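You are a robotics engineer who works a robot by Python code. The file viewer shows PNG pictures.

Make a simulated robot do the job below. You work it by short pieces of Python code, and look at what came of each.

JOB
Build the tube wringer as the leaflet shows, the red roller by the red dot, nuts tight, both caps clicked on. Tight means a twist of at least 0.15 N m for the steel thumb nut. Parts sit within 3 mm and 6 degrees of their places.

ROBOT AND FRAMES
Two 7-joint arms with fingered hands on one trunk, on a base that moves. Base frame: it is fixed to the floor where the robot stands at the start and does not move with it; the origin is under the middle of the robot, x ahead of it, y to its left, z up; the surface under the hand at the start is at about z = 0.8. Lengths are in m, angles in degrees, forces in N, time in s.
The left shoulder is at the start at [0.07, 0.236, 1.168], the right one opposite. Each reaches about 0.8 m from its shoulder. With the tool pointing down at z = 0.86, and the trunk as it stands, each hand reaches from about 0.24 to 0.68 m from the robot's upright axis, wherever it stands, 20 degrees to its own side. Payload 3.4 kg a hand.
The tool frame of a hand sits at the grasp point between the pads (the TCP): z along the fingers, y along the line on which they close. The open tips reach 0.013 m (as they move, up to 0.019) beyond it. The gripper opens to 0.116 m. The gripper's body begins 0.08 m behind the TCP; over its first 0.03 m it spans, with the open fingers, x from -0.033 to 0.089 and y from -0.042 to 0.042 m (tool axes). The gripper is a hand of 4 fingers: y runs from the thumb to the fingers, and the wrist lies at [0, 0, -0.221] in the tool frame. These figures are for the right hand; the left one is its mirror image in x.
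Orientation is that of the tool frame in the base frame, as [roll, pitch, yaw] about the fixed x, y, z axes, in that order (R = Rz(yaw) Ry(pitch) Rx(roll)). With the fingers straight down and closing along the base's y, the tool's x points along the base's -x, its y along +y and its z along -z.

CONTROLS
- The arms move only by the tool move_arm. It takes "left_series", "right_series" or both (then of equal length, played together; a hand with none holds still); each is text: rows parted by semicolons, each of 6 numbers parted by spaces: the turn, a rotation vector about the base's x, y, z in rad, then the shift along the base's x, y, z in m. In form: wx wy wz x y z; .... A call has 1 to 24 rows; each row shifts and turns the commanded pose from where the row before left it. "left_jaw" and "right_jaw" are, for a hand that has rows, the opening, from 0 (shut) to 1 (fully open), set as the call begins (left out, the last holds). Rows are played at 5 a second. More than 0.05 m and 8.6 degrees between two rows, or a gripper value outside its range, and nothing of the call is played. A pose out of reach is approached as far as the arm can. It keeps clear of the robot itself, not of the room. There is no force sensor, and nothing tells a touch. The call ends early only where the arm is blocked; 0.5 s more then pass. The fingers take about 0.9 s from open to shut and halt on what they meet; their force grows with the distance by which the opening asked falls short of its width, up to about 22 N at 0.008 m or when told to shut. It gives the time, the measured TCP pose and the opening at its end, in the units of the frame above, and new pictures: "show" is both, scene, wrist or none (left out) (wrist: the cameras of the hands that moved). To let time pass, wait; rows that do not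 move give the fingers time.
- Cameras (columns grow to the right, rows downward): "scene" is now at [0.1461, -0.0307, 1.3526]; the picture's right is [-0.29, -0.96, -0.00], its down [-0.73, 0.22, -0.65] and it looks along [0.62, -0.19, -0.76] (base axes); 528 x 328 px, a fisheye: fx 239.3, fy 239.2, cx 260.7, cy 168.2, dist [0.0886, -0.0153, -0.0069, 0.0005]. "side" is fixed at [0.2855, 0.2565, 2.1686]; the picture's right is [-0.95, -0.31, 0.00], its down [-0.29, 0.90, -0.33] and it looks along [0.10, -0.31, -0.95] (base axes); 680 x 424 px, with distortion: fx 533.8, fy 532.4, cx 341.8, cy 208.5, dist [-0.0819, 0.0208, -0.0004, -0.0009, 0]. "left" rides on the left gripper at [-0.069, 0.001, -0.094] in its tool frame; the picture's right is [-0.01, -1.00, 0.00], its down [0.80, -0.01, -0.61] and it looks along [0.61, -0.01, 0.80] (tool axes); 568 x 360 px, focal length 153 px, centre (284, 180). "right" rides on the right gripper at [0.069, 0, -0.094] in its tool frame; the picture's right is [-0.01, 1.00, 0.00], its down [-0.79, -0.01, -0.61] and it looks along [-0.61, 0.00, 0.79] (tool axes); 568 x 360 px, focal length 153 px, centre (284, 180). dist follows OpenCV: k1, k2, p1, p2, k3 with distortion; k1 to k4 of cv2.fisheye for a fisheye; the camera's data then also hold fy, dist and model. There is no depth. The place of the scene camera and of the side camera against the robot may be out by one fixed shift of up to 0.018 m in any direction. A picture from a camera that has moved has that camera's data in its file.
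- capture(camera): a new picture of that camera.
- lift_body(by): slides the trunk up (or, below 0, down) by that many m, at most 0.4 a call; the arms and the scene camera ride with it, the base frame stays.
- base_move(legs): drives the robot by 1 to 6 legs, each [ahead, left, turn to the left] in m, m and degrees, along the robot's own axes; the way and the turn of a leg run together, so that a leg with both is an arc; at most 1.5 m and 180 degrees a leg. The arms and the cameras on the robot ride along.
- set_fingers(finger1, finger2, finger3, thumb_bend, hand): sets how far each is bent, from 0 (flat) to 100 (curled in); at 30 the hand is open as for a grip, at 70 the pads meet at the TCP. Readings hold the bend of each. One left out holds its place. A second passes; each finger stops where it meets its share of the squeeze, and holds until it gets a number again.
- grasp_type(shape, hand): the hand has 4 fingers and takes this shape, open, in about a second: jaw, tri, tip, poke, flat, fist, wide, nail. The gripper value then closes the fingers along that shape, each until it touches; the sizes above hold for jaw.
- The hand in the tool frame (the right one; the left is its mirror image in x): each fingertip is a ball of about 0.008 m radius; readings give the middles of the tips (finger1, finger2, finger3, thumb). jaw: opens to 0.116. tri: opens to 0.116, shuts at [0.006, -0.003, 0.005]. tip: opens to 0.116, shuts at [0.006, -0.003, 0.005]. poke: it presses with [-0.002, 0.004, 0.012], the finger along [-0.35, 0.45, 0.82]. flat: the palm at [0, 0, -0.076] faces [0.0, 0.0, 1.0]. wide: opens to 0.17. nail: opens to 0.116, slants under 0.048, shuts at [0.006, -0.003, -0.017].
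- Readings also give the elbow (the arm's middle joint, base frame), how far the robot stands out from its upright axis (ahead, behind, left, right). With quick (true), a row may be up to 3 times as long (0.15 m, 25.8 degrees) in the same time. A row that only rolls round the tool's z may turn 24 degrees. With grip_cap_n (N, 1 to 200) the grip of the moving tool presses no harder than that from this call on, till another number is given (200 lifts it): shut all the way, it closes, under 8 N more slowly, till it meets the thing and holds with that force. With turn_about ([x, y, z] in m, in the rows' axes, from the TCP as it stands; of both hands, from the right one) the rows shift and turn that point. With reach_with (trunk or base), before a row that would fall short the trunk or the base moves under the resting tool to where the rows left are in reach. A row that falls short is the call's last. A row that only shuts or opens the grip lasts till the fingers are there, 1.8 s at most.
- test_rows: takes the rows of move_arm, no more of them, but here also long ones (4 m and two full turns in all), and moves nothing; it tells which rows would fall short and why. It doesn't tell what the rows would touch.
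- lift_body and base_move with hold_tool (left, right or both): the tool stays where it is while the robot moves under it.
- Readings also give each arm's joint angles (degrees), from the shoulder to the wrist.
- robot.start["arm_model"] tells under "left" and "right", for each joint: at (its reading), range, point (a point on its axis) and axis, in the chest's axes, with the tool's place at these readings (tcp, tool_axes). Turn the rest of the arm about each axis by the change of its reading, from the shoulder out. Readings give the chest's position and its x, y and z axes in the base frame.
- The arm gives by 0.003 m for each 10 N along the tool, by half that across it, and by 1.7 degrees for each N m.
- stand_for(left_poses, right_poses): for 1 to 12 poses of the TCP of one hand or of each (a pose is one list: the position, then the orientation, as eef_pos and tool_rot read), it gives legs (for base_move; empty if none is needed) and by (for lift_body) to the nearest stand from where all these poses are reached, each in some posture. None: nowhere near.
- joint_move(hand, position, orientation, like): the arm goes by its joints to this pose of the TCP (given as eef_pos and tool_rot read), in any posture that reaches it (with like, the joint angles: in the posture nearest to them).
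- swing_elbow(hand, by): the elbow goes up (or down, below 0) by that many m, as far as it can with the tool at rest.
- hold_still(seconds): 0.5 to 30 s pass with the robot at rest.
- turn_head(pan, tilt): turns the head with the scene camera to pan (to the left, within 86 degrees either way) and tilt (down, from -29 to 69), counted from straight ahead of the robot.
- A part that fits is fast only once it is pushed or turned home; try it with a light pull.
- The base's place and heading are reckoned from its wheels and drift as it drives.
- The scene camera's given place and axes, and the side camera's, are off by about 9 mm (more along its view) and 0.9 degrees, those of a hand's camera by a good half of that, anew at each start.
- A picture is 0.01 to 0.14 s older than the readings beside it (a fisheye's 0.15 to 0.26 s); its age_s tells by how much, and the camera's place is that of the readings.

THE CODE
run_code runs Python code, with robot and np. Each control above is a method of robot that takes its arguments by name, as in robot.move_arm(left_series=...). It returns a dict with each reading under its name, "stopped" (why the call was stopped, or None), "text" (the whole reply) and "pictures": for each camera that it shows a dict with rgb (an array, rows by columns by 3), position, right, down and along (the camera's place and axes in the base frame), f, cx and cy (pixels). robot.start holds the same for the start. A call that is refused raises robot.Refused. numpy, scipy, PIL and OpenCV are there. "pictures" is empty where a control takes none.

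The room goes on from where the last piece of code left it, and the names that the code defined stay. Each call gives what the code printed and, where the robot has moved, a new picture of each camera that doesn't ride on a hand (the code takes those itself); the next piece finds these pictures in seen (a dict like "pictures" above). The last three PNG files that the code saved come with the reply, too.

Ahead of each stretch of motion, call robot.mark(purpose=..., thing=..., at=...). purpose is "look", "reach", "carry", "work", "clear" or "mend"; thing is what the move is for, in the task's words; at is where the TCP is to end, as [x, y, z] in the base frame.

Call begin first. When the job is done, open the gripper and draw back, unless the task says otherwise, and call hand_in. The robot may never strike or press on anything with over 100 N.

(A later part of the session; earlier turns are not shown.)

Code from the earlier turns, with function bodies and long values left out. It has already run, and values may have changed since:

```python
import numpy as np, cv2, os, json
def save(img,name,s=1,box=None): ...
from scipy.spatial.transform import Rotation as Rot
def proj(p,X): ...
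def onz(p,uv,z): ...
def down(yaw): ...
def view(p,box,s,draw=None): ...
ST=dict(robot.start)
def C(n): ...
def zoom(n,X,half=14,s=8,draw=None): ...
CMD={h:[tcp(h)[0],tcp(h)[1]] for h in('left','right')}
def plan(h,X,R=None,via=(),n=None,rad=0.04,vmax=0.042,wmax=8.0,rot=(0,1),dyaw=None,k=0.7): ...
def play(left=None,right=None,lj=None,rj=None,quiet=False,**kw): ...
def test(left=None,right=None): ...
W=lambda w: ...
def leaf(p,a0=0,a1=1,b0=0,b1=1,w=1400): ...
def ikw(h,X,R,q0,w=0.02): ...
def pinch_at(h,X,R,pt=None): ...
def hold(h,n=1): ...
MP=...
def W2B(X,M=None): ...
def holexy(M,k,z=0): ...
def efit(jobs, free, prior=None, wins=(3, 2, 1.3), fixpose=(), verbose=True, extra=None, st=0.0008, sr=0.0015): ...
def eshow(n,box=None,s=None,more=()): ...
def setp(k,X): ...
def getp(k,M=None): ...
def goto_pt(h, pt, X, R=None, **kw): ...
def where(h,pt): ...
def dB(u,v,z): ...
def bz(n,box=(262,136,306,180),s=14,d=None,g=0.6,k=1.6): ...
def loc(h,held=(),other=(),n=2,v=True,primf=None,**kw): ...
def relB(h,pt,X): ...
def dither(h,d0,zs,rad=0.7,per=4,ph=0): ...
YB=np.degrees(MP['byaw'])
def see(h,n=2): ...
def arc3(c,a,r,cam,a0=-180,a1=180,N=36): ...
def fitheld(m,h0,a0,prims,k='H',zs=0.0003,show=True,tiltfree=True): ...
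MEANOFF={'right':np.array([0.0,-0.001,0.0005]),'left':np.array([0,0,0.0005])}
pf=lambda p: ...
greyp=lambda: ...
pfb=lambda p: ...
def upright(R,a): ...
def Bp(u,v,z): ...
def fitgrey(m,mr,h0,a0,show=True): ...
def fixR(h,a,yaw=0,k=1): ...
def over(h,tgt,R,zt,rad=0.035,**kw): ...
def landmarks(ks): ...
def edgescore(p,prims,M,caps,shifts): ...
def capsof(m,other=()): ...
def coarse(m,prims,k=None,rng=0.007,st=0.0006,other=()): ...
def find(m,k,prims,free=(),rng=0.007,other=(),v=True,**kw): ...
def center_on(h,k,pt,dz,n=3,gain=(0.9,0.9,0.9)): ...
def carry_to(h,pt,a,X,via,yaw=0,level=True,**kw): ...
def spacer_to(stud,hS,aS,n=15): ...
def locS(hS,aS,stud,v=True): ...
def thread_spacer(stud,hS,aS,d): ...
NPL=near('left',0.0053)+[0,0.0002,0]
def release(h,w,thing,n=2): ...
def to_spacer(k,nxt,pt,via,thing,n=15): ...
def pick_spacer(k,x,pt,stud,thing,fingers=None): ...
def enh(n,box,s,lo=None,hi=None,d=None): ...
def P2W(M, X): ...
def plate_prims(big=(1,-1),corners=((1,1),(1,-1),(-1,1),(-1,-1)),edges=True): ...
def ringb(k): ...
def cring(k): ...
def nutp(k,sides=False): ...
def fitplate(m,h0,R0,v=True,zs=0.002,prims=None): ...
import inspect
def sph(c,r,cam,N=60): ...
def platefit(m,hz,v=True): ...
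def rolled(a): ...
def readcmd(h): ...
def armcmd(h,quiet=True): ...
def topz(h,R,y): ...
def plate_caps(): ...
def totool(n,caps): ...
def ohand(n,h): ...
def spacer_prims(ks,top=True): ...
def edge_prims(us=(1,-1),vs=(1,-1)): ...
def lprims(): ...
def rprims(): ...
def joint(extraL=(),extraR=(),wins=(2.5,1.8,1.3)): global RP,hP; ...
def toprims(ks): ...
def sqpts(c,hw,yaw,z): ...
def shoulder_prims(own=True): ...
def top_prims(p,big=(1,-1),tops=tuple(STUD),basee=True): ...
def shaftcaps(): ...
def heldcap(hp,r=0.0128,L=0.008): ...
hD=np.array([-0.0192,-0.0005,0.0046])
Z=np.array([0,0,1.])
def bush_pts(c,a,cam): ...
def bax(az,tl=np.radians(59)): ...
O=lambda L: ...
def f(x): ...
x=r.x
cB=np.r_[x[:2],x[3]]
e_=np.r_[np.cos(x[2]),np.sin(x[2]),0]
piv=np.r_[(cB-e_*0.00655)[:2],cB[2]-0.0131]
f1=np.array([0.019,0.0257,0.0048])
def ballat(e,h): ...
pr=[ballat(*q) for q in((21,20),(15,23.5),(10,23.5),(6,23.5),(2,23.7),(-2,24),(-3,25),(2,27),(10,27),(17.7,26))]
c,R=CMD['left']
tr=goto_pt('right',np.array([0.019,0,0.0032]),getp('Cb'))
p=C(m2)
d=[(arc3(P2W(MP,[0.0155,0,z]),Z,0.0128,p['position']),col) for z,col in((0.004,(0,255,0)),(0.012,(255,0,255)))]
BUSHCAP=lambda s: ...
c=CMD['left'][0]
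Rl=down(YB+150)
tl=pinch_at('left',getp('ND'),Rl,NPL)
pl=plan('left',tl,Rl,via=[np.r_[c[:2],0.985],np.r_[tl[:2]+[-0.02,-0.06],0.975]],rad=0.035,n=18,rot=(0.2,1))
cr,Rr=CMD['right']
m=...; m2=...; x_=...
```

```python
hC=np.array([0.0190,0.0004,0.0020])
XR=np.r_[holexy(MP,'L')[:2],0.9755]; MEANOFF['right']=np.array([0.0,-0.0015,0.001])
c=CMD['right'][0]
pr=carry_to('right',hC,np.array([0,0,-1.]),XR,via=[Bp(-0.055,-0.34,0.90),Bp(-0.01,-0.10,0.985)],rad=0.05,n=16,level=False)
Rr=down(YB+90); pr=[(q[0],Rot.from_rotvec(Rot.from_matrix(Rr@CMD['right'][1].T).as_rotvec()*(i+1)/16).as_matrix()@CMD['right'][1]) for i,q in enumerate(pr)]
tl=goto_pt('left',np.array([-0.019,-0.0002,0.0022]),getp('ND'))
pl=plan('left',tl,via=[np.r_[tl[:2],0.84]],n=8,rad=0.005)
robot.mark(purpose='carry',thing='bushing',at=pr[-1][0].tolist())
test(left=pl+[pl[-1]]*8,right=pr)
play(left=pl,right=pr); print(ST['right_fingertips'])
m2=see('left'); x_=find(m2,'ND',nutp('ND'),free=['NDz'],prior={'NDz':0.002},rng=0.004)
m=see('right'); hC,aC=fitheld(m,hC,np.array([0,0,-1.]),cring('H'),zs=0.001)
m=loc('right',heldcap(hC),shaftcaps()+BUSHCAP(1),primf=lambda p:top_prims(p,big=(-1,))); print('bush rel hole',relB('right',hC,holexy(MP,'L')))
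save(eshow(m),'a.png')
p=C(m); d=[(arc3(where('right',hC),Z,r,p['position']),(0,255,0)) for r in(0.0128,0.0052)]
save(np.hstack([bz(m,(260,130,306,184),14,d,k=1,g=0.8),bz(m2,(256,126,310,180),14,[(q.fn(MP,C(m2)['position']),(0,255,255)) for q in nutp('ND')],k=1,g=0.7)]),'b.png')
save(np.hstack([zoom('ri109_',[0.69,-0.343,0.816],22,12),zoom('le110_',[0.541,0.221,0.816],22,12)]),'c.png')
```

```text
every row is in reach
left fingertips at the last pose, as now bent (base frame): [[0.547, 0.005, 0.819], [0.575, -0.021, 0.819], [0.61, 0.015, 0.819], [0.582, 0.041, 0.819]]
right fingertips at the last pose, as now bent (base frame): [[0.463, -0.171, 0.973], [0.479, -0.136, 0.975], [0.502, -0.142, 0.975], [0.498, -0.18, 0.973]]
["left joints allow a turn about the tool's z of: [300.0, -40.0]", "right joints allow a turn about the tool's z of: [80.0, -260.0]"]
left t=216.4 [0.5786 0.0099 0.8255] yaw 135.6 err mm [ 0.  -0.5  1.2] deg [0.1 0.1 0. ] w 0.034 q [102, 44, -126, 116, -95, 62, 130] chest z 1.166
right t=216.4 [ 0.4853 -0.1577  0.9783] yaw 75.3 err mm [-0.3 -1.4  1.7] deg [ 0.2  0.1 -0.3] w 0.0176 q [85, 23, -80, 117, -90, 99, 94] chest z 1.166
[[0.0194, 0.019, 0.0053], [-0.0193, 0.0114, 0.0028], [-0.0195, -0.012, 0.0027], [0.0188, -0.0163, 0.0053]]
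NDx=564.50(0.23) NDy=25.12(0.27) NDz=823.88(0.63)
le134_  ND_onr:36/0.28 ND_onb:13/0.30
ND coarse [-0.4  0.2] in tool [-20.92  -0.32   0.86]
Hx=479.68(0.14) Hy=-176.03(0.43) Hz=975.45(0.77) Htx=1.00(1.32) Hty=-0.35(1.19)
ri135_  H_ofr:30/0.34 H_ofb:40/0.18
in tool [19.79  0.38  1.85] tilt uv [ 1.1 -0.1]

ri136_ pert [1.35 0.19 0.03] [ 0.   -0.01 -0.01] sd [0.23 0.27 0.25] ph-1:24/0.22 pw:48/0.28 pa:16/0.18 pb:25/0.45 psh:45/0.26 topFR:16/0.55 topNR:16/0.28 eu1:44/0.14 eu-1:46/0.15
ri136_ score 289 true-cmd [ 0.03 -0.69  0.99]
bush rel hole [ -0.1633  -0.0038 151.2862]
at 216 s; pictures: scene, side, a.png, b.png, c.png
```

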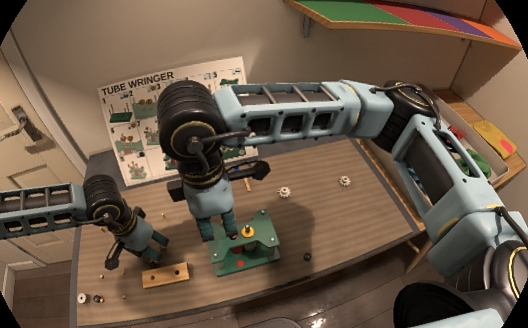

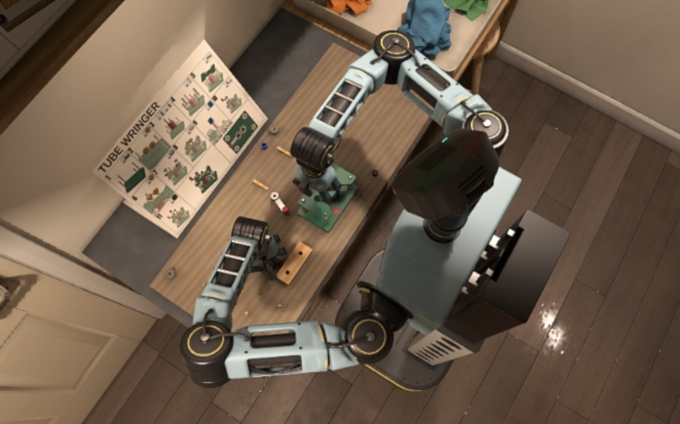

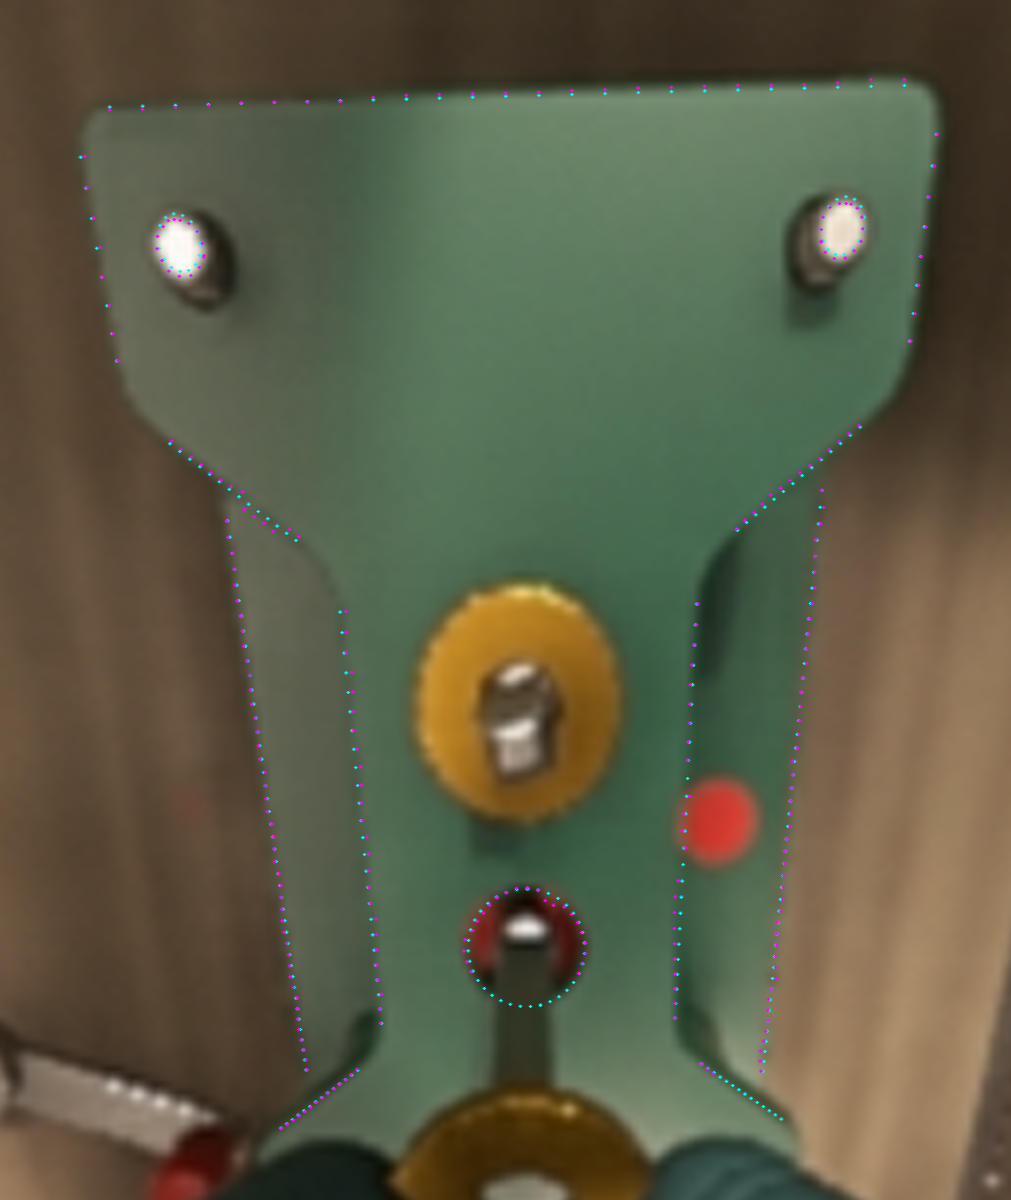

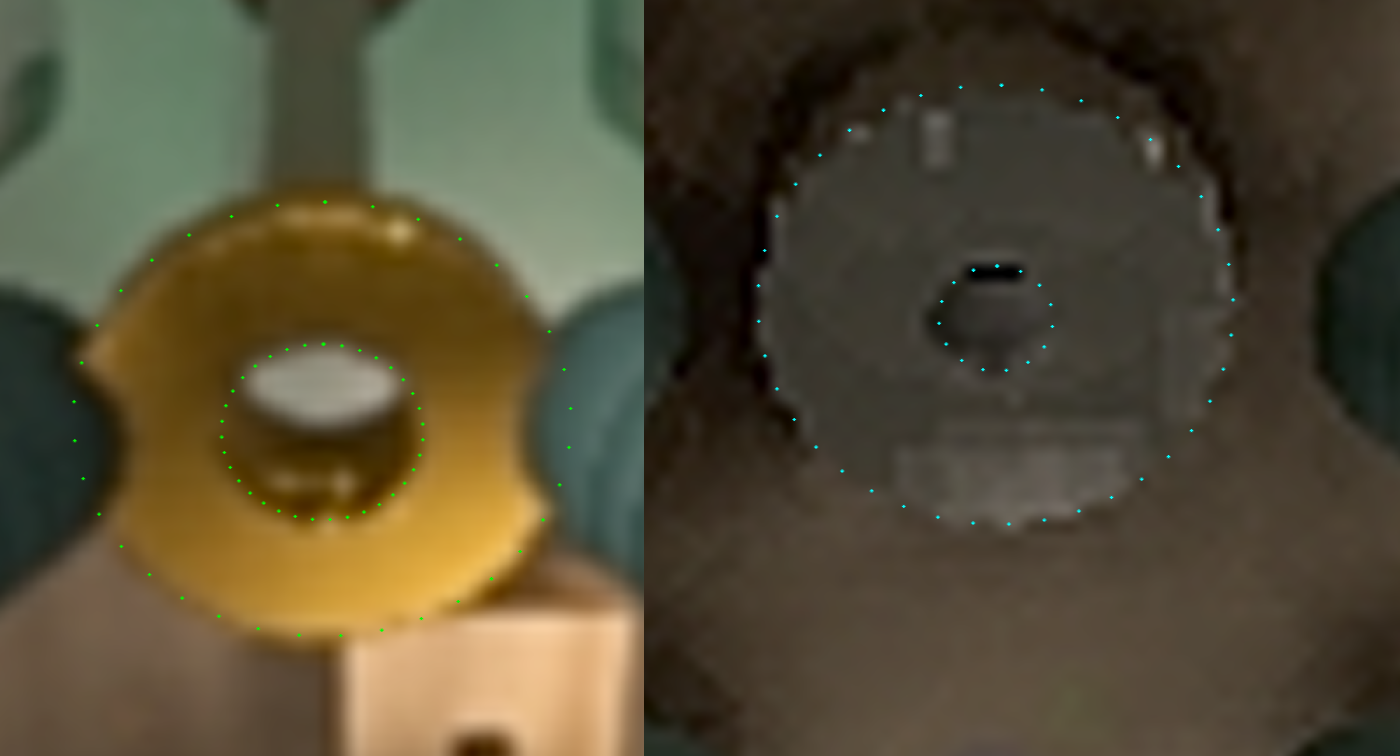

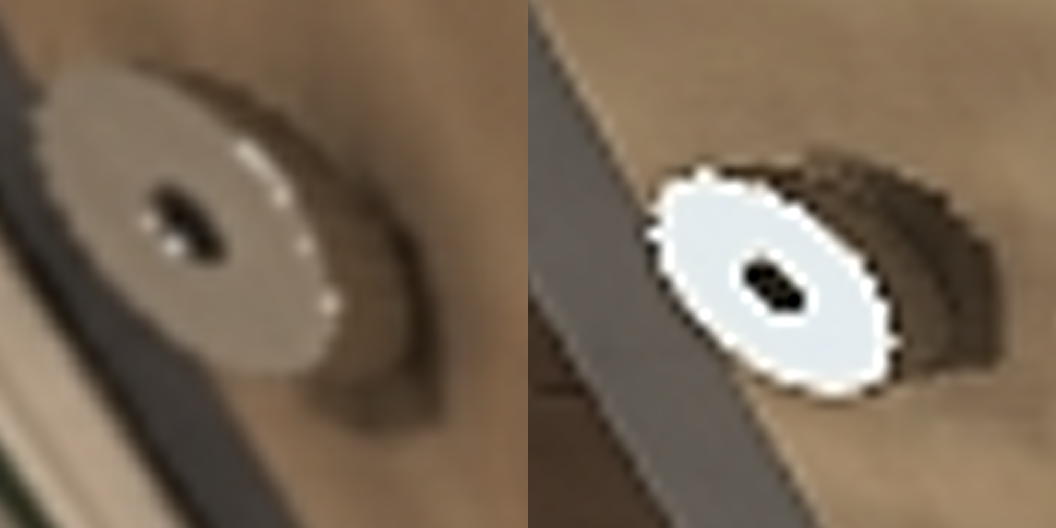

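```python
ims=[]
for n,k,X0 in(('le110_','NC',[0.541,0.221]),('le110_','ND',[0.5654,0.023]),('ri109_','NA',[0.69,-0.343]),('le134_','ND',[0.565,0.024])):
    row=[]
    for H in(0.008,0.010,0.013):
        sv=dict(MP); Xs=onz(C(n),proj(C(n),np.r_[X0,0.822]),0.8088+H); setp(k,Xs)
        coarse(n,nutp(k),k,rng=0.006)
        efit({n:(nutp(k),)},[k+'x',k+'y','nr'],fixpose=[n],wins=(1.5,1.2),verbose=False)
        p=C(n); X=getp(k); print(n,k,H,X.round(4),round(MP['nr']*1000,2))
        d=[(arc3(X,Z,MP['nr'],p['position']),(0,255,255)),(arc3(X-Z*H,Z,MP['nr'],p['position'],-90,90,20),(255,0,255))]
        uv=proj(p,X-Z*H/2)[0].astype(int); hh=24 if n=='le134_' else 20
        row.append(cv2.resize(bz(n,(uv[0]-hh,uv[1]-hh,uv[0]+hh,uv[1]+hh),9,d,k=1.3,g=0.7),(330,330)))
        MP.update(sv)
    ims.append(np.hstack(row))
save(np.vstack(ims),'a.png')
```

```text
le110_ NC 0.008 [0.5401 0.2238 0.8168] 12.89
le110_ NC 0.01 [0.5401 0.2218 0.8188] 12.8
le110_ NC 0.013 [0.5401 0.2188 0.8218] 12.66
le110_ ND 0.008 [0.5664 0.0236 0.8168] 12.7
le110_ ND 0.01 [0.5662 0.0231 0.8188] 12.61
le110_ ND 0.013 [0.5659 0.0222 0.8218] 12.47
ri109_ NA 0.008 [ 0.6942 -0.3474  0.8168] 13.07
ri109_ NA 0.01 [ 0.6923 -0.3468  0.8188] 12.97
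ri109_ NA 0.013 [ 0.6894 -0.3458  0.8218] 12.82
le134_ ND 0.008 [0.5669 0.0225 0.8168] 13.25
le134_ ND 0.01 [0.5662 0.0231 0.8188] 12.98
le134_ ND 0.013 [0.5652 0.0244 0.8218] 12.73
at 216 s; pictures: a.png
```

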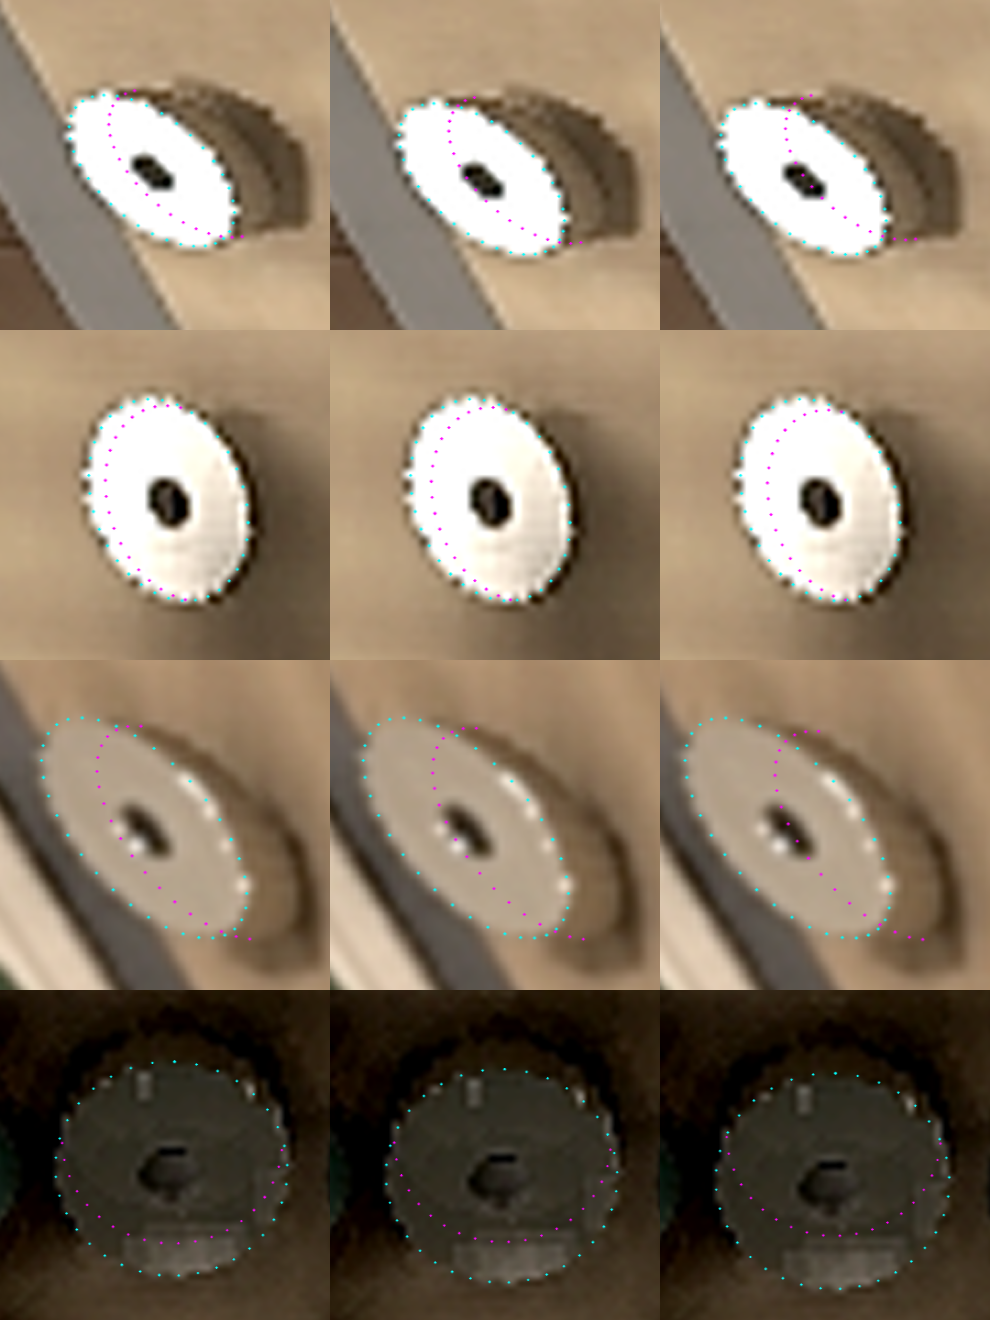

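```python
ims=[]
for n,k,X0 in(('le110_','NC',[0.541,0.221]),('ri109_','NA',[0.69,-0.343]),('le134_','ND',[0.565,0.024])):
    row=[]
    for H in(0.008,0.010,0.012):
        sv=dict(MP); Xs=onz(C(n),proj(C(n),np.r_[X0,0.822]),0.8088+H); setp(k,Xs)
        coarse(n,nutp(k),k,rng=0.006)
        efit({n:(nutp(k),)},[k+'x',k+'y','nr'],fixpose=[n],wins=(1.5,1.2),verbose=False)
        p=C(n); X=getp(k)
        d=[(arc3(X,Z,MP['nr'],p['position']),(0,255,255)),(arc3(X-Z*H,Z,MP['nr'],p['position'],90,270,12),(255,0,255))]
        uv=proj(p,X-Z*H/2)[0].astype(int); hh=24 if n=='le134_' else 20
        row.append(cv2.resize(bz(n,(uv[0]-hh,uv[1]-hh,uv[0]+hh,uv[1]+hh),11,d,k=1.8 if n=='le134_' else 1.3,g=0.55 if n=='le134_' else 0.7),(440,440)))
        MP.update(sv)
    ims.append(np.hstack(row))
save(np.vstack(ims),'a.png')
```

```text
at 216 s; pictures: a.png
```

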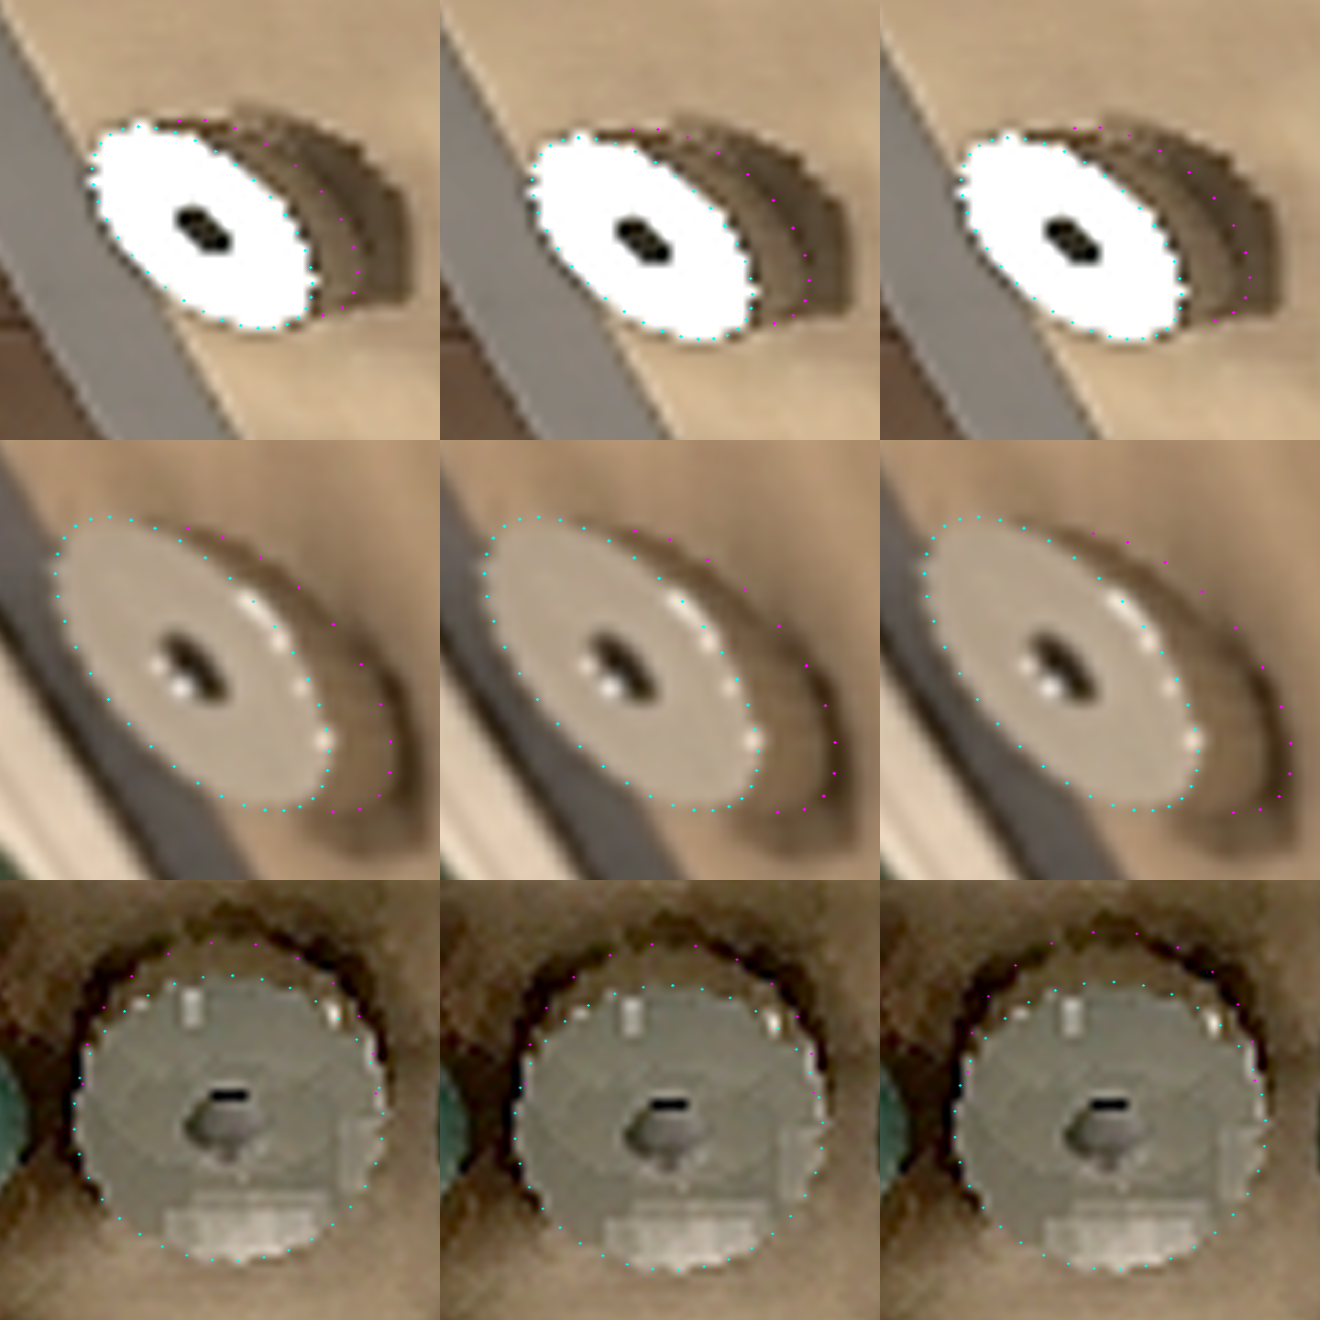

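```python
MP['nr']=0.01295; NH=0.0097
setp('ND',[0.5662,0.0231,0.8187]); x_=find(m2,'ND',nutp('ND'),rng=0.003)
tl=goto_pt('left',np.array([-0.019,-0.0002,0.0038]),getp('ND')); print((tl-CMD['left'][0])*1000)
c,R=CMD['right']
pr=dither('right',(0.2,0.1),[-3,-6,-8.5,-11,-13.5,-17,-21],rad=0.3)
robot.mark(purpose='carry',thing='bushing',at=np.r_[c[:2],0.909].tolist())
play(left=plan('left',tl,n=3,k=0.3),right=pr)
m2=see('left'); x_=find(m2,'ND',nutp('ND'),free=['NDz'],prior={'NDz':0.001},rng=0.003)
m=loc('right',heldcap(hC),shaftcaps()+BUSHCAP(1),primf=lambda p:top_prims(p,big=(-1,)),v=False); print('bush rel hole',relB('right',hC,holexy(MP,'L')))
p=C(m); d=[(arc3(where('right',hC),Z,r,p['position']),(0,255,0)) for r in(0.0128,0.0052)]
save(np.hstack([bz(m,(260,130,306,184),14,d,k=1,g=0.8),bz(m2,(256,126,310,180),14,[(q.fn(MP,C(m2)['position']),(0,255,255)) for q in nutp('ND')],k=1,g=0.7)]),'b.png')
```

```text
NDx=566.27(0.10) NDy=23.13(0.12)
le134_  ND_onr:37/0.27 ND_onb:15/0.53
ND coarse [-0. -0.] in tool [-18.26  -0.15   6.03]
[ 0.489  -0.5569 -2.231 ]
["left joints allow a turn about the tool's z of: [300.0, -40.0]", "right joints allow a turn about the tool's z of: [80.0, -260.0]"]
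left t=218.4 [0.5809 0.0092 0.822 ] yaw 135.6 err mm [ 1.8 -0.7 -0.1] deg [ 0. -0.  0.] w 0.034 q [101, 44, -126, 116, -95, 62, 130] chest z 1.166
right t=218.4 [ 0.4854 -0.1587  0.9565] yaw 75.4 err mm [-0.4 -2.4  0.9] deg [ 0.3  0.1 -0.2] w 0.0202 q [83, 24, -82, 117, -93, 98, 94] chest z 1.166
NDx=565.76(0.21) NDy=23.10(0.23) NDz=817.99(0.55)
le137_  ND_onr:35/0.25 ND_onb:16/0.44
ND coarse [-0.6  0.6] in tool [-19.74   0.23   4.22]
ri138_ score 257 true-cmd [-0.91 -2.14  1.35]
bush rel hole [ -0.5123  -1.5375 130.6223]
at 218 s; pictures: scene, side, b.png
```

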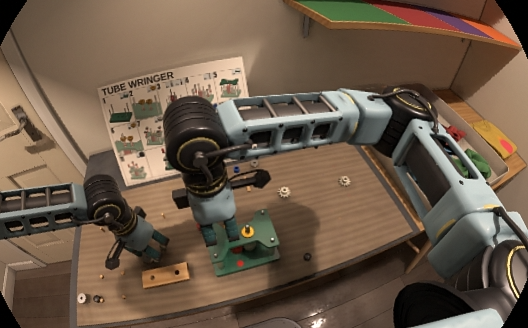

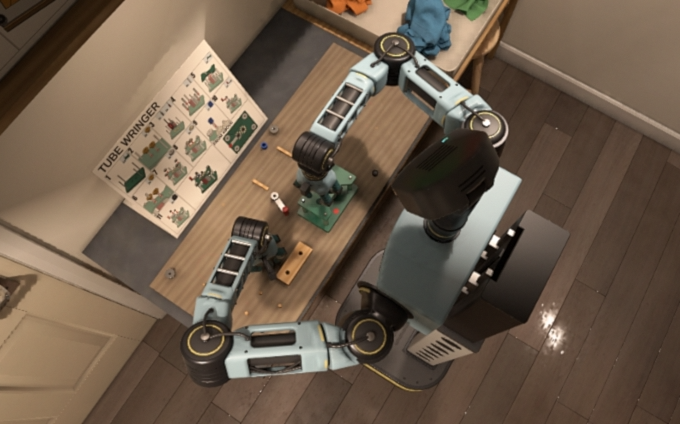

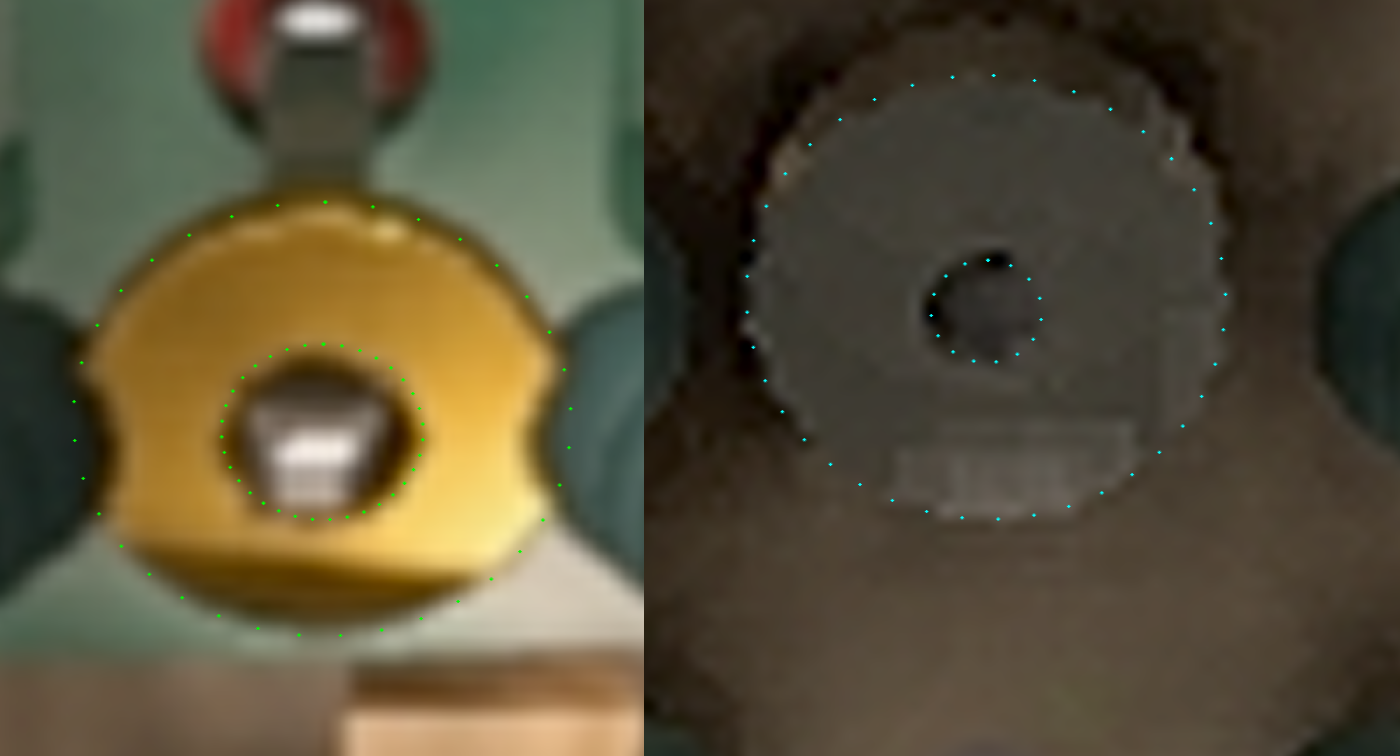

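```python
c,R=CMD['right']
pr=plan('right',c+dB(0.7,1.3,-43.5),via=[c+dB(0.7,1.3,-10)],n=7,rad=0.005,k=0.6)
play(left=hold('left',1),right=pr,lj=W(0.019)); print(ST['left_fingertips'])
m2=see('left'); x_=find(m2,'ND',nutp('ND'),free=['NDz'],prior={'NDz':0.001},rng=0.003); hN=x_
m=loc('right',heldcap(hC),shaftcaps()+BUSHCAP(1),primf=lambda p:top_prims(p,big=()),v=False); print('bush rel hole',relB('right',hC,P2W(MP,[-0.0155,0,0])))
p=C(m); d=[(arc3(where('right',hC),Z,r,p['position']),(0,255,0)) for r in(0.0128,0.0052)]
save(np.hstack([bz(m,(260,130,306,184),14,d,k=1,g=0.8),bz(m2,(256,126,310,180),14,[(q.fn(MP,C(m2)['position']),(0,255,255)) for q in nutp('ND')],k=1,g=0.7)]),'b.png')
```

```text
["left joints allow a turn about the tool's z of: [300.0, -40.0]", "right joints allow a turn about the tool's z of: [80.0, -260.0]"]
left t=220.5 [0.5811 0.0094 0.8218] yaw 135.6 err mm [ 2.  -0.5 -0.3] deg [0.1 0.1 0. ] w 0.0206 q [101, 44, -126, 116, -95, 62, 130] chest z 1.166
right t=220.5 [ 0.4879 -0.1569  0.9136] yaw 75.3 err mm [ 1.1 -1.7  1.5] deg [ 0.3  0.2 -0.3] w 0.0188 q [79, 24, -86, 117, -99, 94, 93] chest z 1.166
[[-0.0192, 0.0179, 0.0035], [0.0196, 0.0118, 0.003], [0.0188, -0.0132, 0.0026], [-0.0194, -0.0176, 0.004]]
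NDx=566.36(0.20) NDy=23.08(0.22) NDz=817.69(0.57)
le139_  ND_onr:26/0.26 ND_onb:16/0.73
ND coarse [-0. -0.] in tool [-19.27  -0.     4.44]
ri140_ score 181 true-cmd [-0.01 -2.39  1.99]
bush rel hole [ 0.9256 -0.4795 14.505 ]
at 220 s; pictures: scene, side, b.png
```

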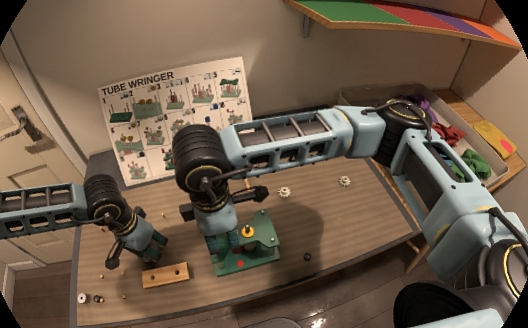

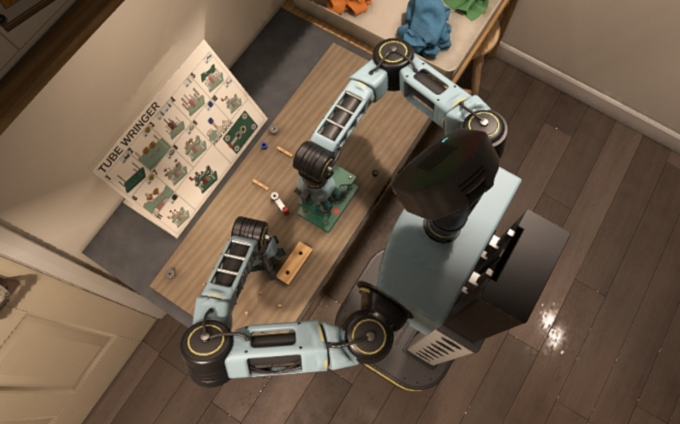

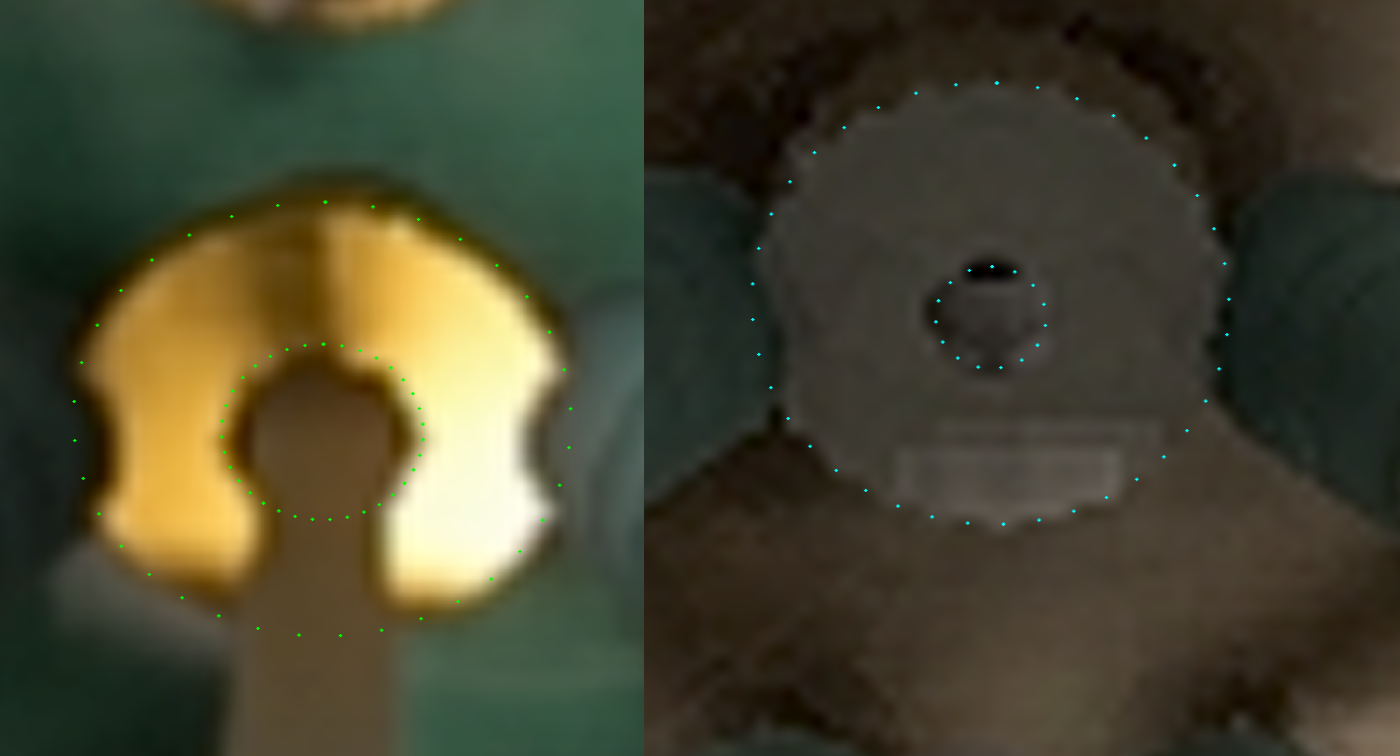

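```python
c,R=CMD['right']; cl=CMD['left'][0]
pr=[(c+dB(-0.8,0.4,-1),R),(c+dB(-0.8,0.4,-2),R),(c+dB(-0.8,0.4,-2.5),R)]
play(left=plan('left',cl+[0,0,0.012],n=3,k=0.3),right=pr,quiet=True)
m=loc('right',heldcap(hC),shaftcaps()+BUSHCAP(1),primf=lambda p:top_prims(p,big=()),v=False); e=relB('right',hC,P2W(MP,[-0.0155,0,0])); print('bush rel hole',e)
m2=see('left'); hN,aN=fitheld(m2,hN,np.array([0,0,-1.]),nutp('H'),zs=0.002); print(ST['left_fingertips'])
if np.hypot(e[0],e[1])<0.75:
    release('right',0.034,'bushing')
    m=loc('right',(),shaftcaps()+BUSHCAP(1)+BUSHCAP(-1),primf=lambda p:top_prims(p,big=()),v=False)
p=C(m); d=[(arc3(P2W(MP,[-0.0155,0,z]),Z,0.0128,p['position']),col) for z,col in((0.004,(0,255,0)),(0.012,(255,0,255)))]
save(np.hstack([bz(m,(260,120,306,184),14,d,k=1,g=0.8),bz(m2,(256,116,310,180),14,[(q.fn(MP,C(m2)['position']),(0,255,255)) for q in nutp('H')],k=1,g=0.7)]),'b.png')
```

```text
["left joints allow a turn about the tool's z of: [300.0, -40.0]", "right joints allow a turn about the tool's z of: [80.0, -260.0]"]
ri141_ score 181 true-cmd [-0.01 -2.06  2.91]
bush rel hole [ 0.052   0.2337 12.9604]
Hx=565.76(0.47) Hy=23.40(0.45) Hz=828.87(1.29) Htx=2.95(1.81) Hty=-0.17(1.83)
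le142_  H_onr:25/0.25 H_onb:16/0.37
in tool [-18.82  -0.18   4.66] tilt uv [2.9 0.6]
[[-0.0189, 0.0195, 0.005], [0.0192, 0.0135, 0.0022], [0.0191, -0.0143, 0.0034], [-0.0194, -0.0176, 0.004]]
["right joints allow a turn about the tool's z of: [80.0, -260.0]"]
ri143_ score 175 true-cmd [-0.82 -1.97  2.27]
at 223 s; pictures: scene, side, b.png
```

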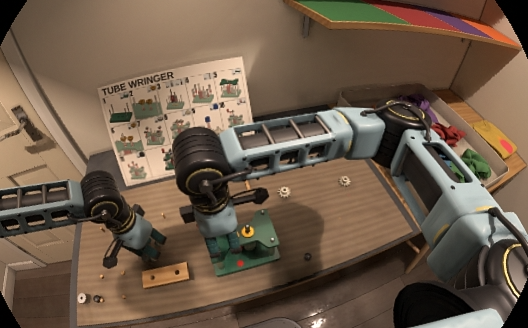

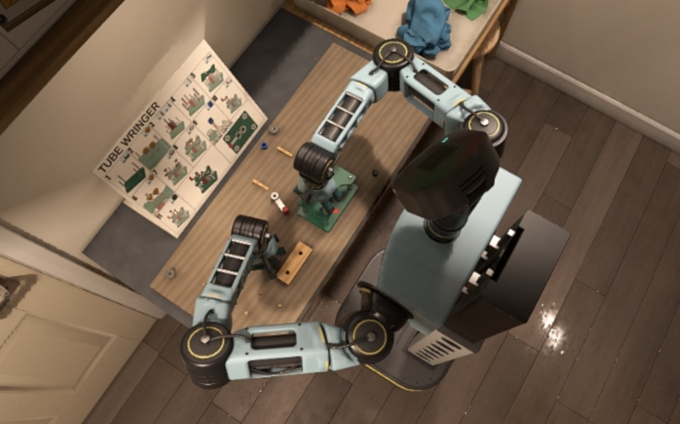

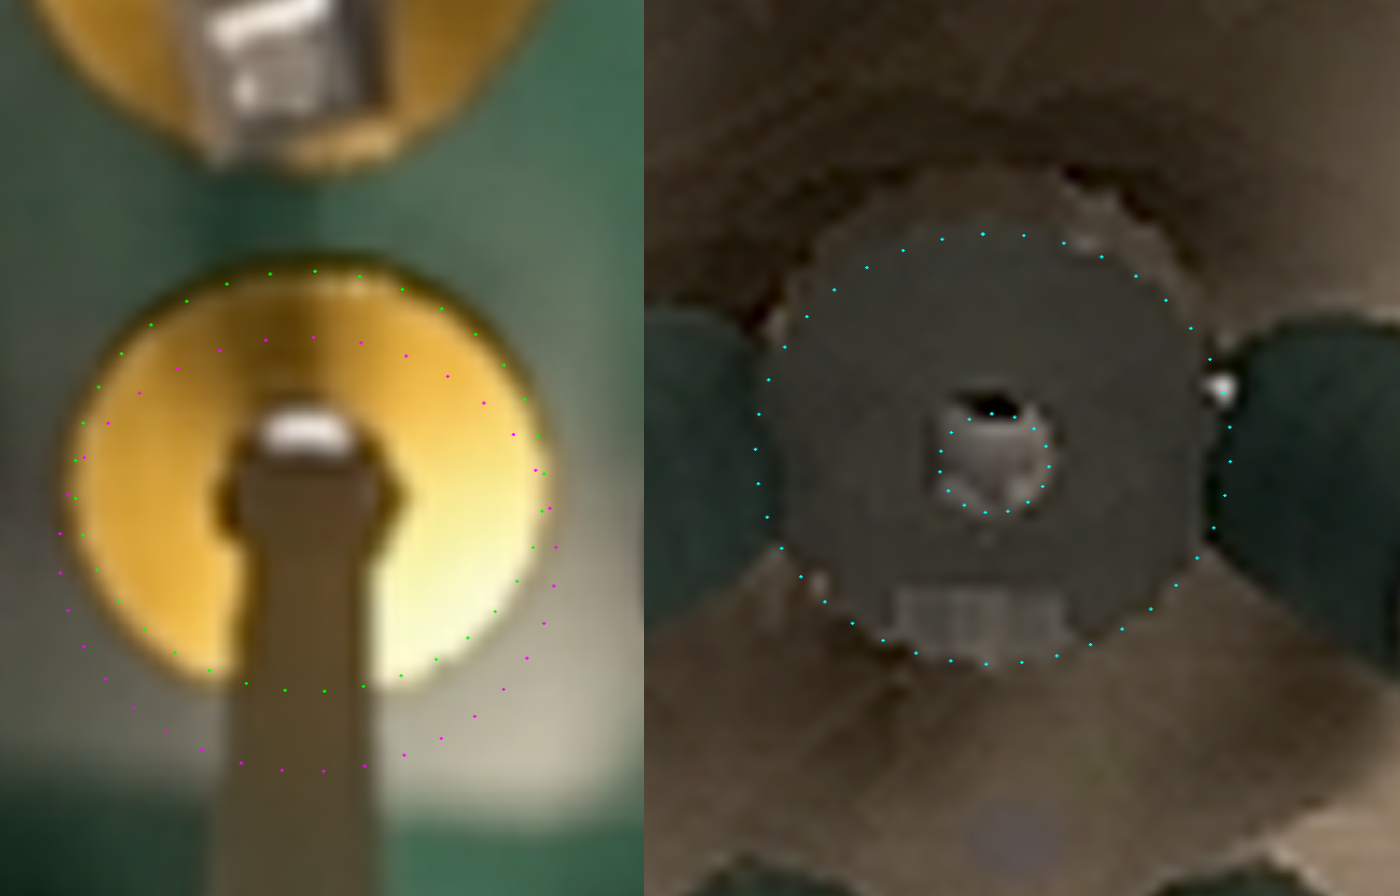

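```python
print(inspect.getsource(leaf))
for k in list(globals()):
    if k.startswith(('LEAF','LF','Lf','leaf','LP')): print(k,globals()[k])
setp('NA',[0.6923,-0.3468,0.8187]); setp('NC',[0.5401,0.2218,0.8187]); MP['NBz']=0.8187
print(W2B(getp('NA'))*1000, W2B([0.697,-0.287,0.82])*1000, W2B([0.825,0.03,0.8])*1000, W2B([0.725,-0.376,0.8])*1000)
FPR=np.array([-0.019,0,0.0048])
for yw in(0,20,40):
    Rr=down(YB+yw); tr=pinch_at('right',getp('NA'),Rr,FPR); print(yw,tr,ikw('right',tr,Rr,ST['right_joint angles']))
save(view(C('ri109_'),(0,0,200,200),6),'a.png')
```

```text
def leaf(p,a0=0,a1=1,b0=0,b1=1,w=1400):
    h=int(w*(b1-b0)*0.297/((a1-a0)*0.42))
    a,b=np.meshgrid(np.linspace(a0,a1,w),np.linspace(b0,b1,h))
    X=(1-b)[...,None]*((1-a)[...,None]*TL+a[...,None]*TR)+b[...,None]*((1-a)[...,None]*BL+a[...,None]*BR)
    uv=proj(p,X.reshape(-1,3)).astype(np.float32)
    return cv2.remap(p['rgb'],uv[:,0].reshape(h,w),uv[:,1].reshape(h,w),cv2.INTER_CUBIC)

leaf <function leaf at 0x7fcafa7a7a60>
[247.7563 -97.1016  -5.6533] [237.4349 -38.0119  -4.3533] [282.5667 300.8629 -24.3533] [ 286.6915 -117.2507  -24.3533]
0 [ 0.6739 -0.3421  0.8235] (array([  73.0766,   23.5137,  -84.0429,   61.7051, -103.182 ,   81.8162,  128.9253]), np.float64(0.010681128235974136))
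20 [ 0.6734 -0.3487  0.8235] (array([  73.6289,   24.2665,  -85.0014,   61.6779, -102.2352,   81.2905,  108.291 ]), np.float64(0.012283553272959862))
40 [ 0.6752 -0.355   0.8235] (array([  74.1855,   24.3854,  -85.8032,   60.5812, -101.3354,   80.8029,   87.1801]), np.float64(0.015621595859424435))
at 223 s; pictures: a.png
```

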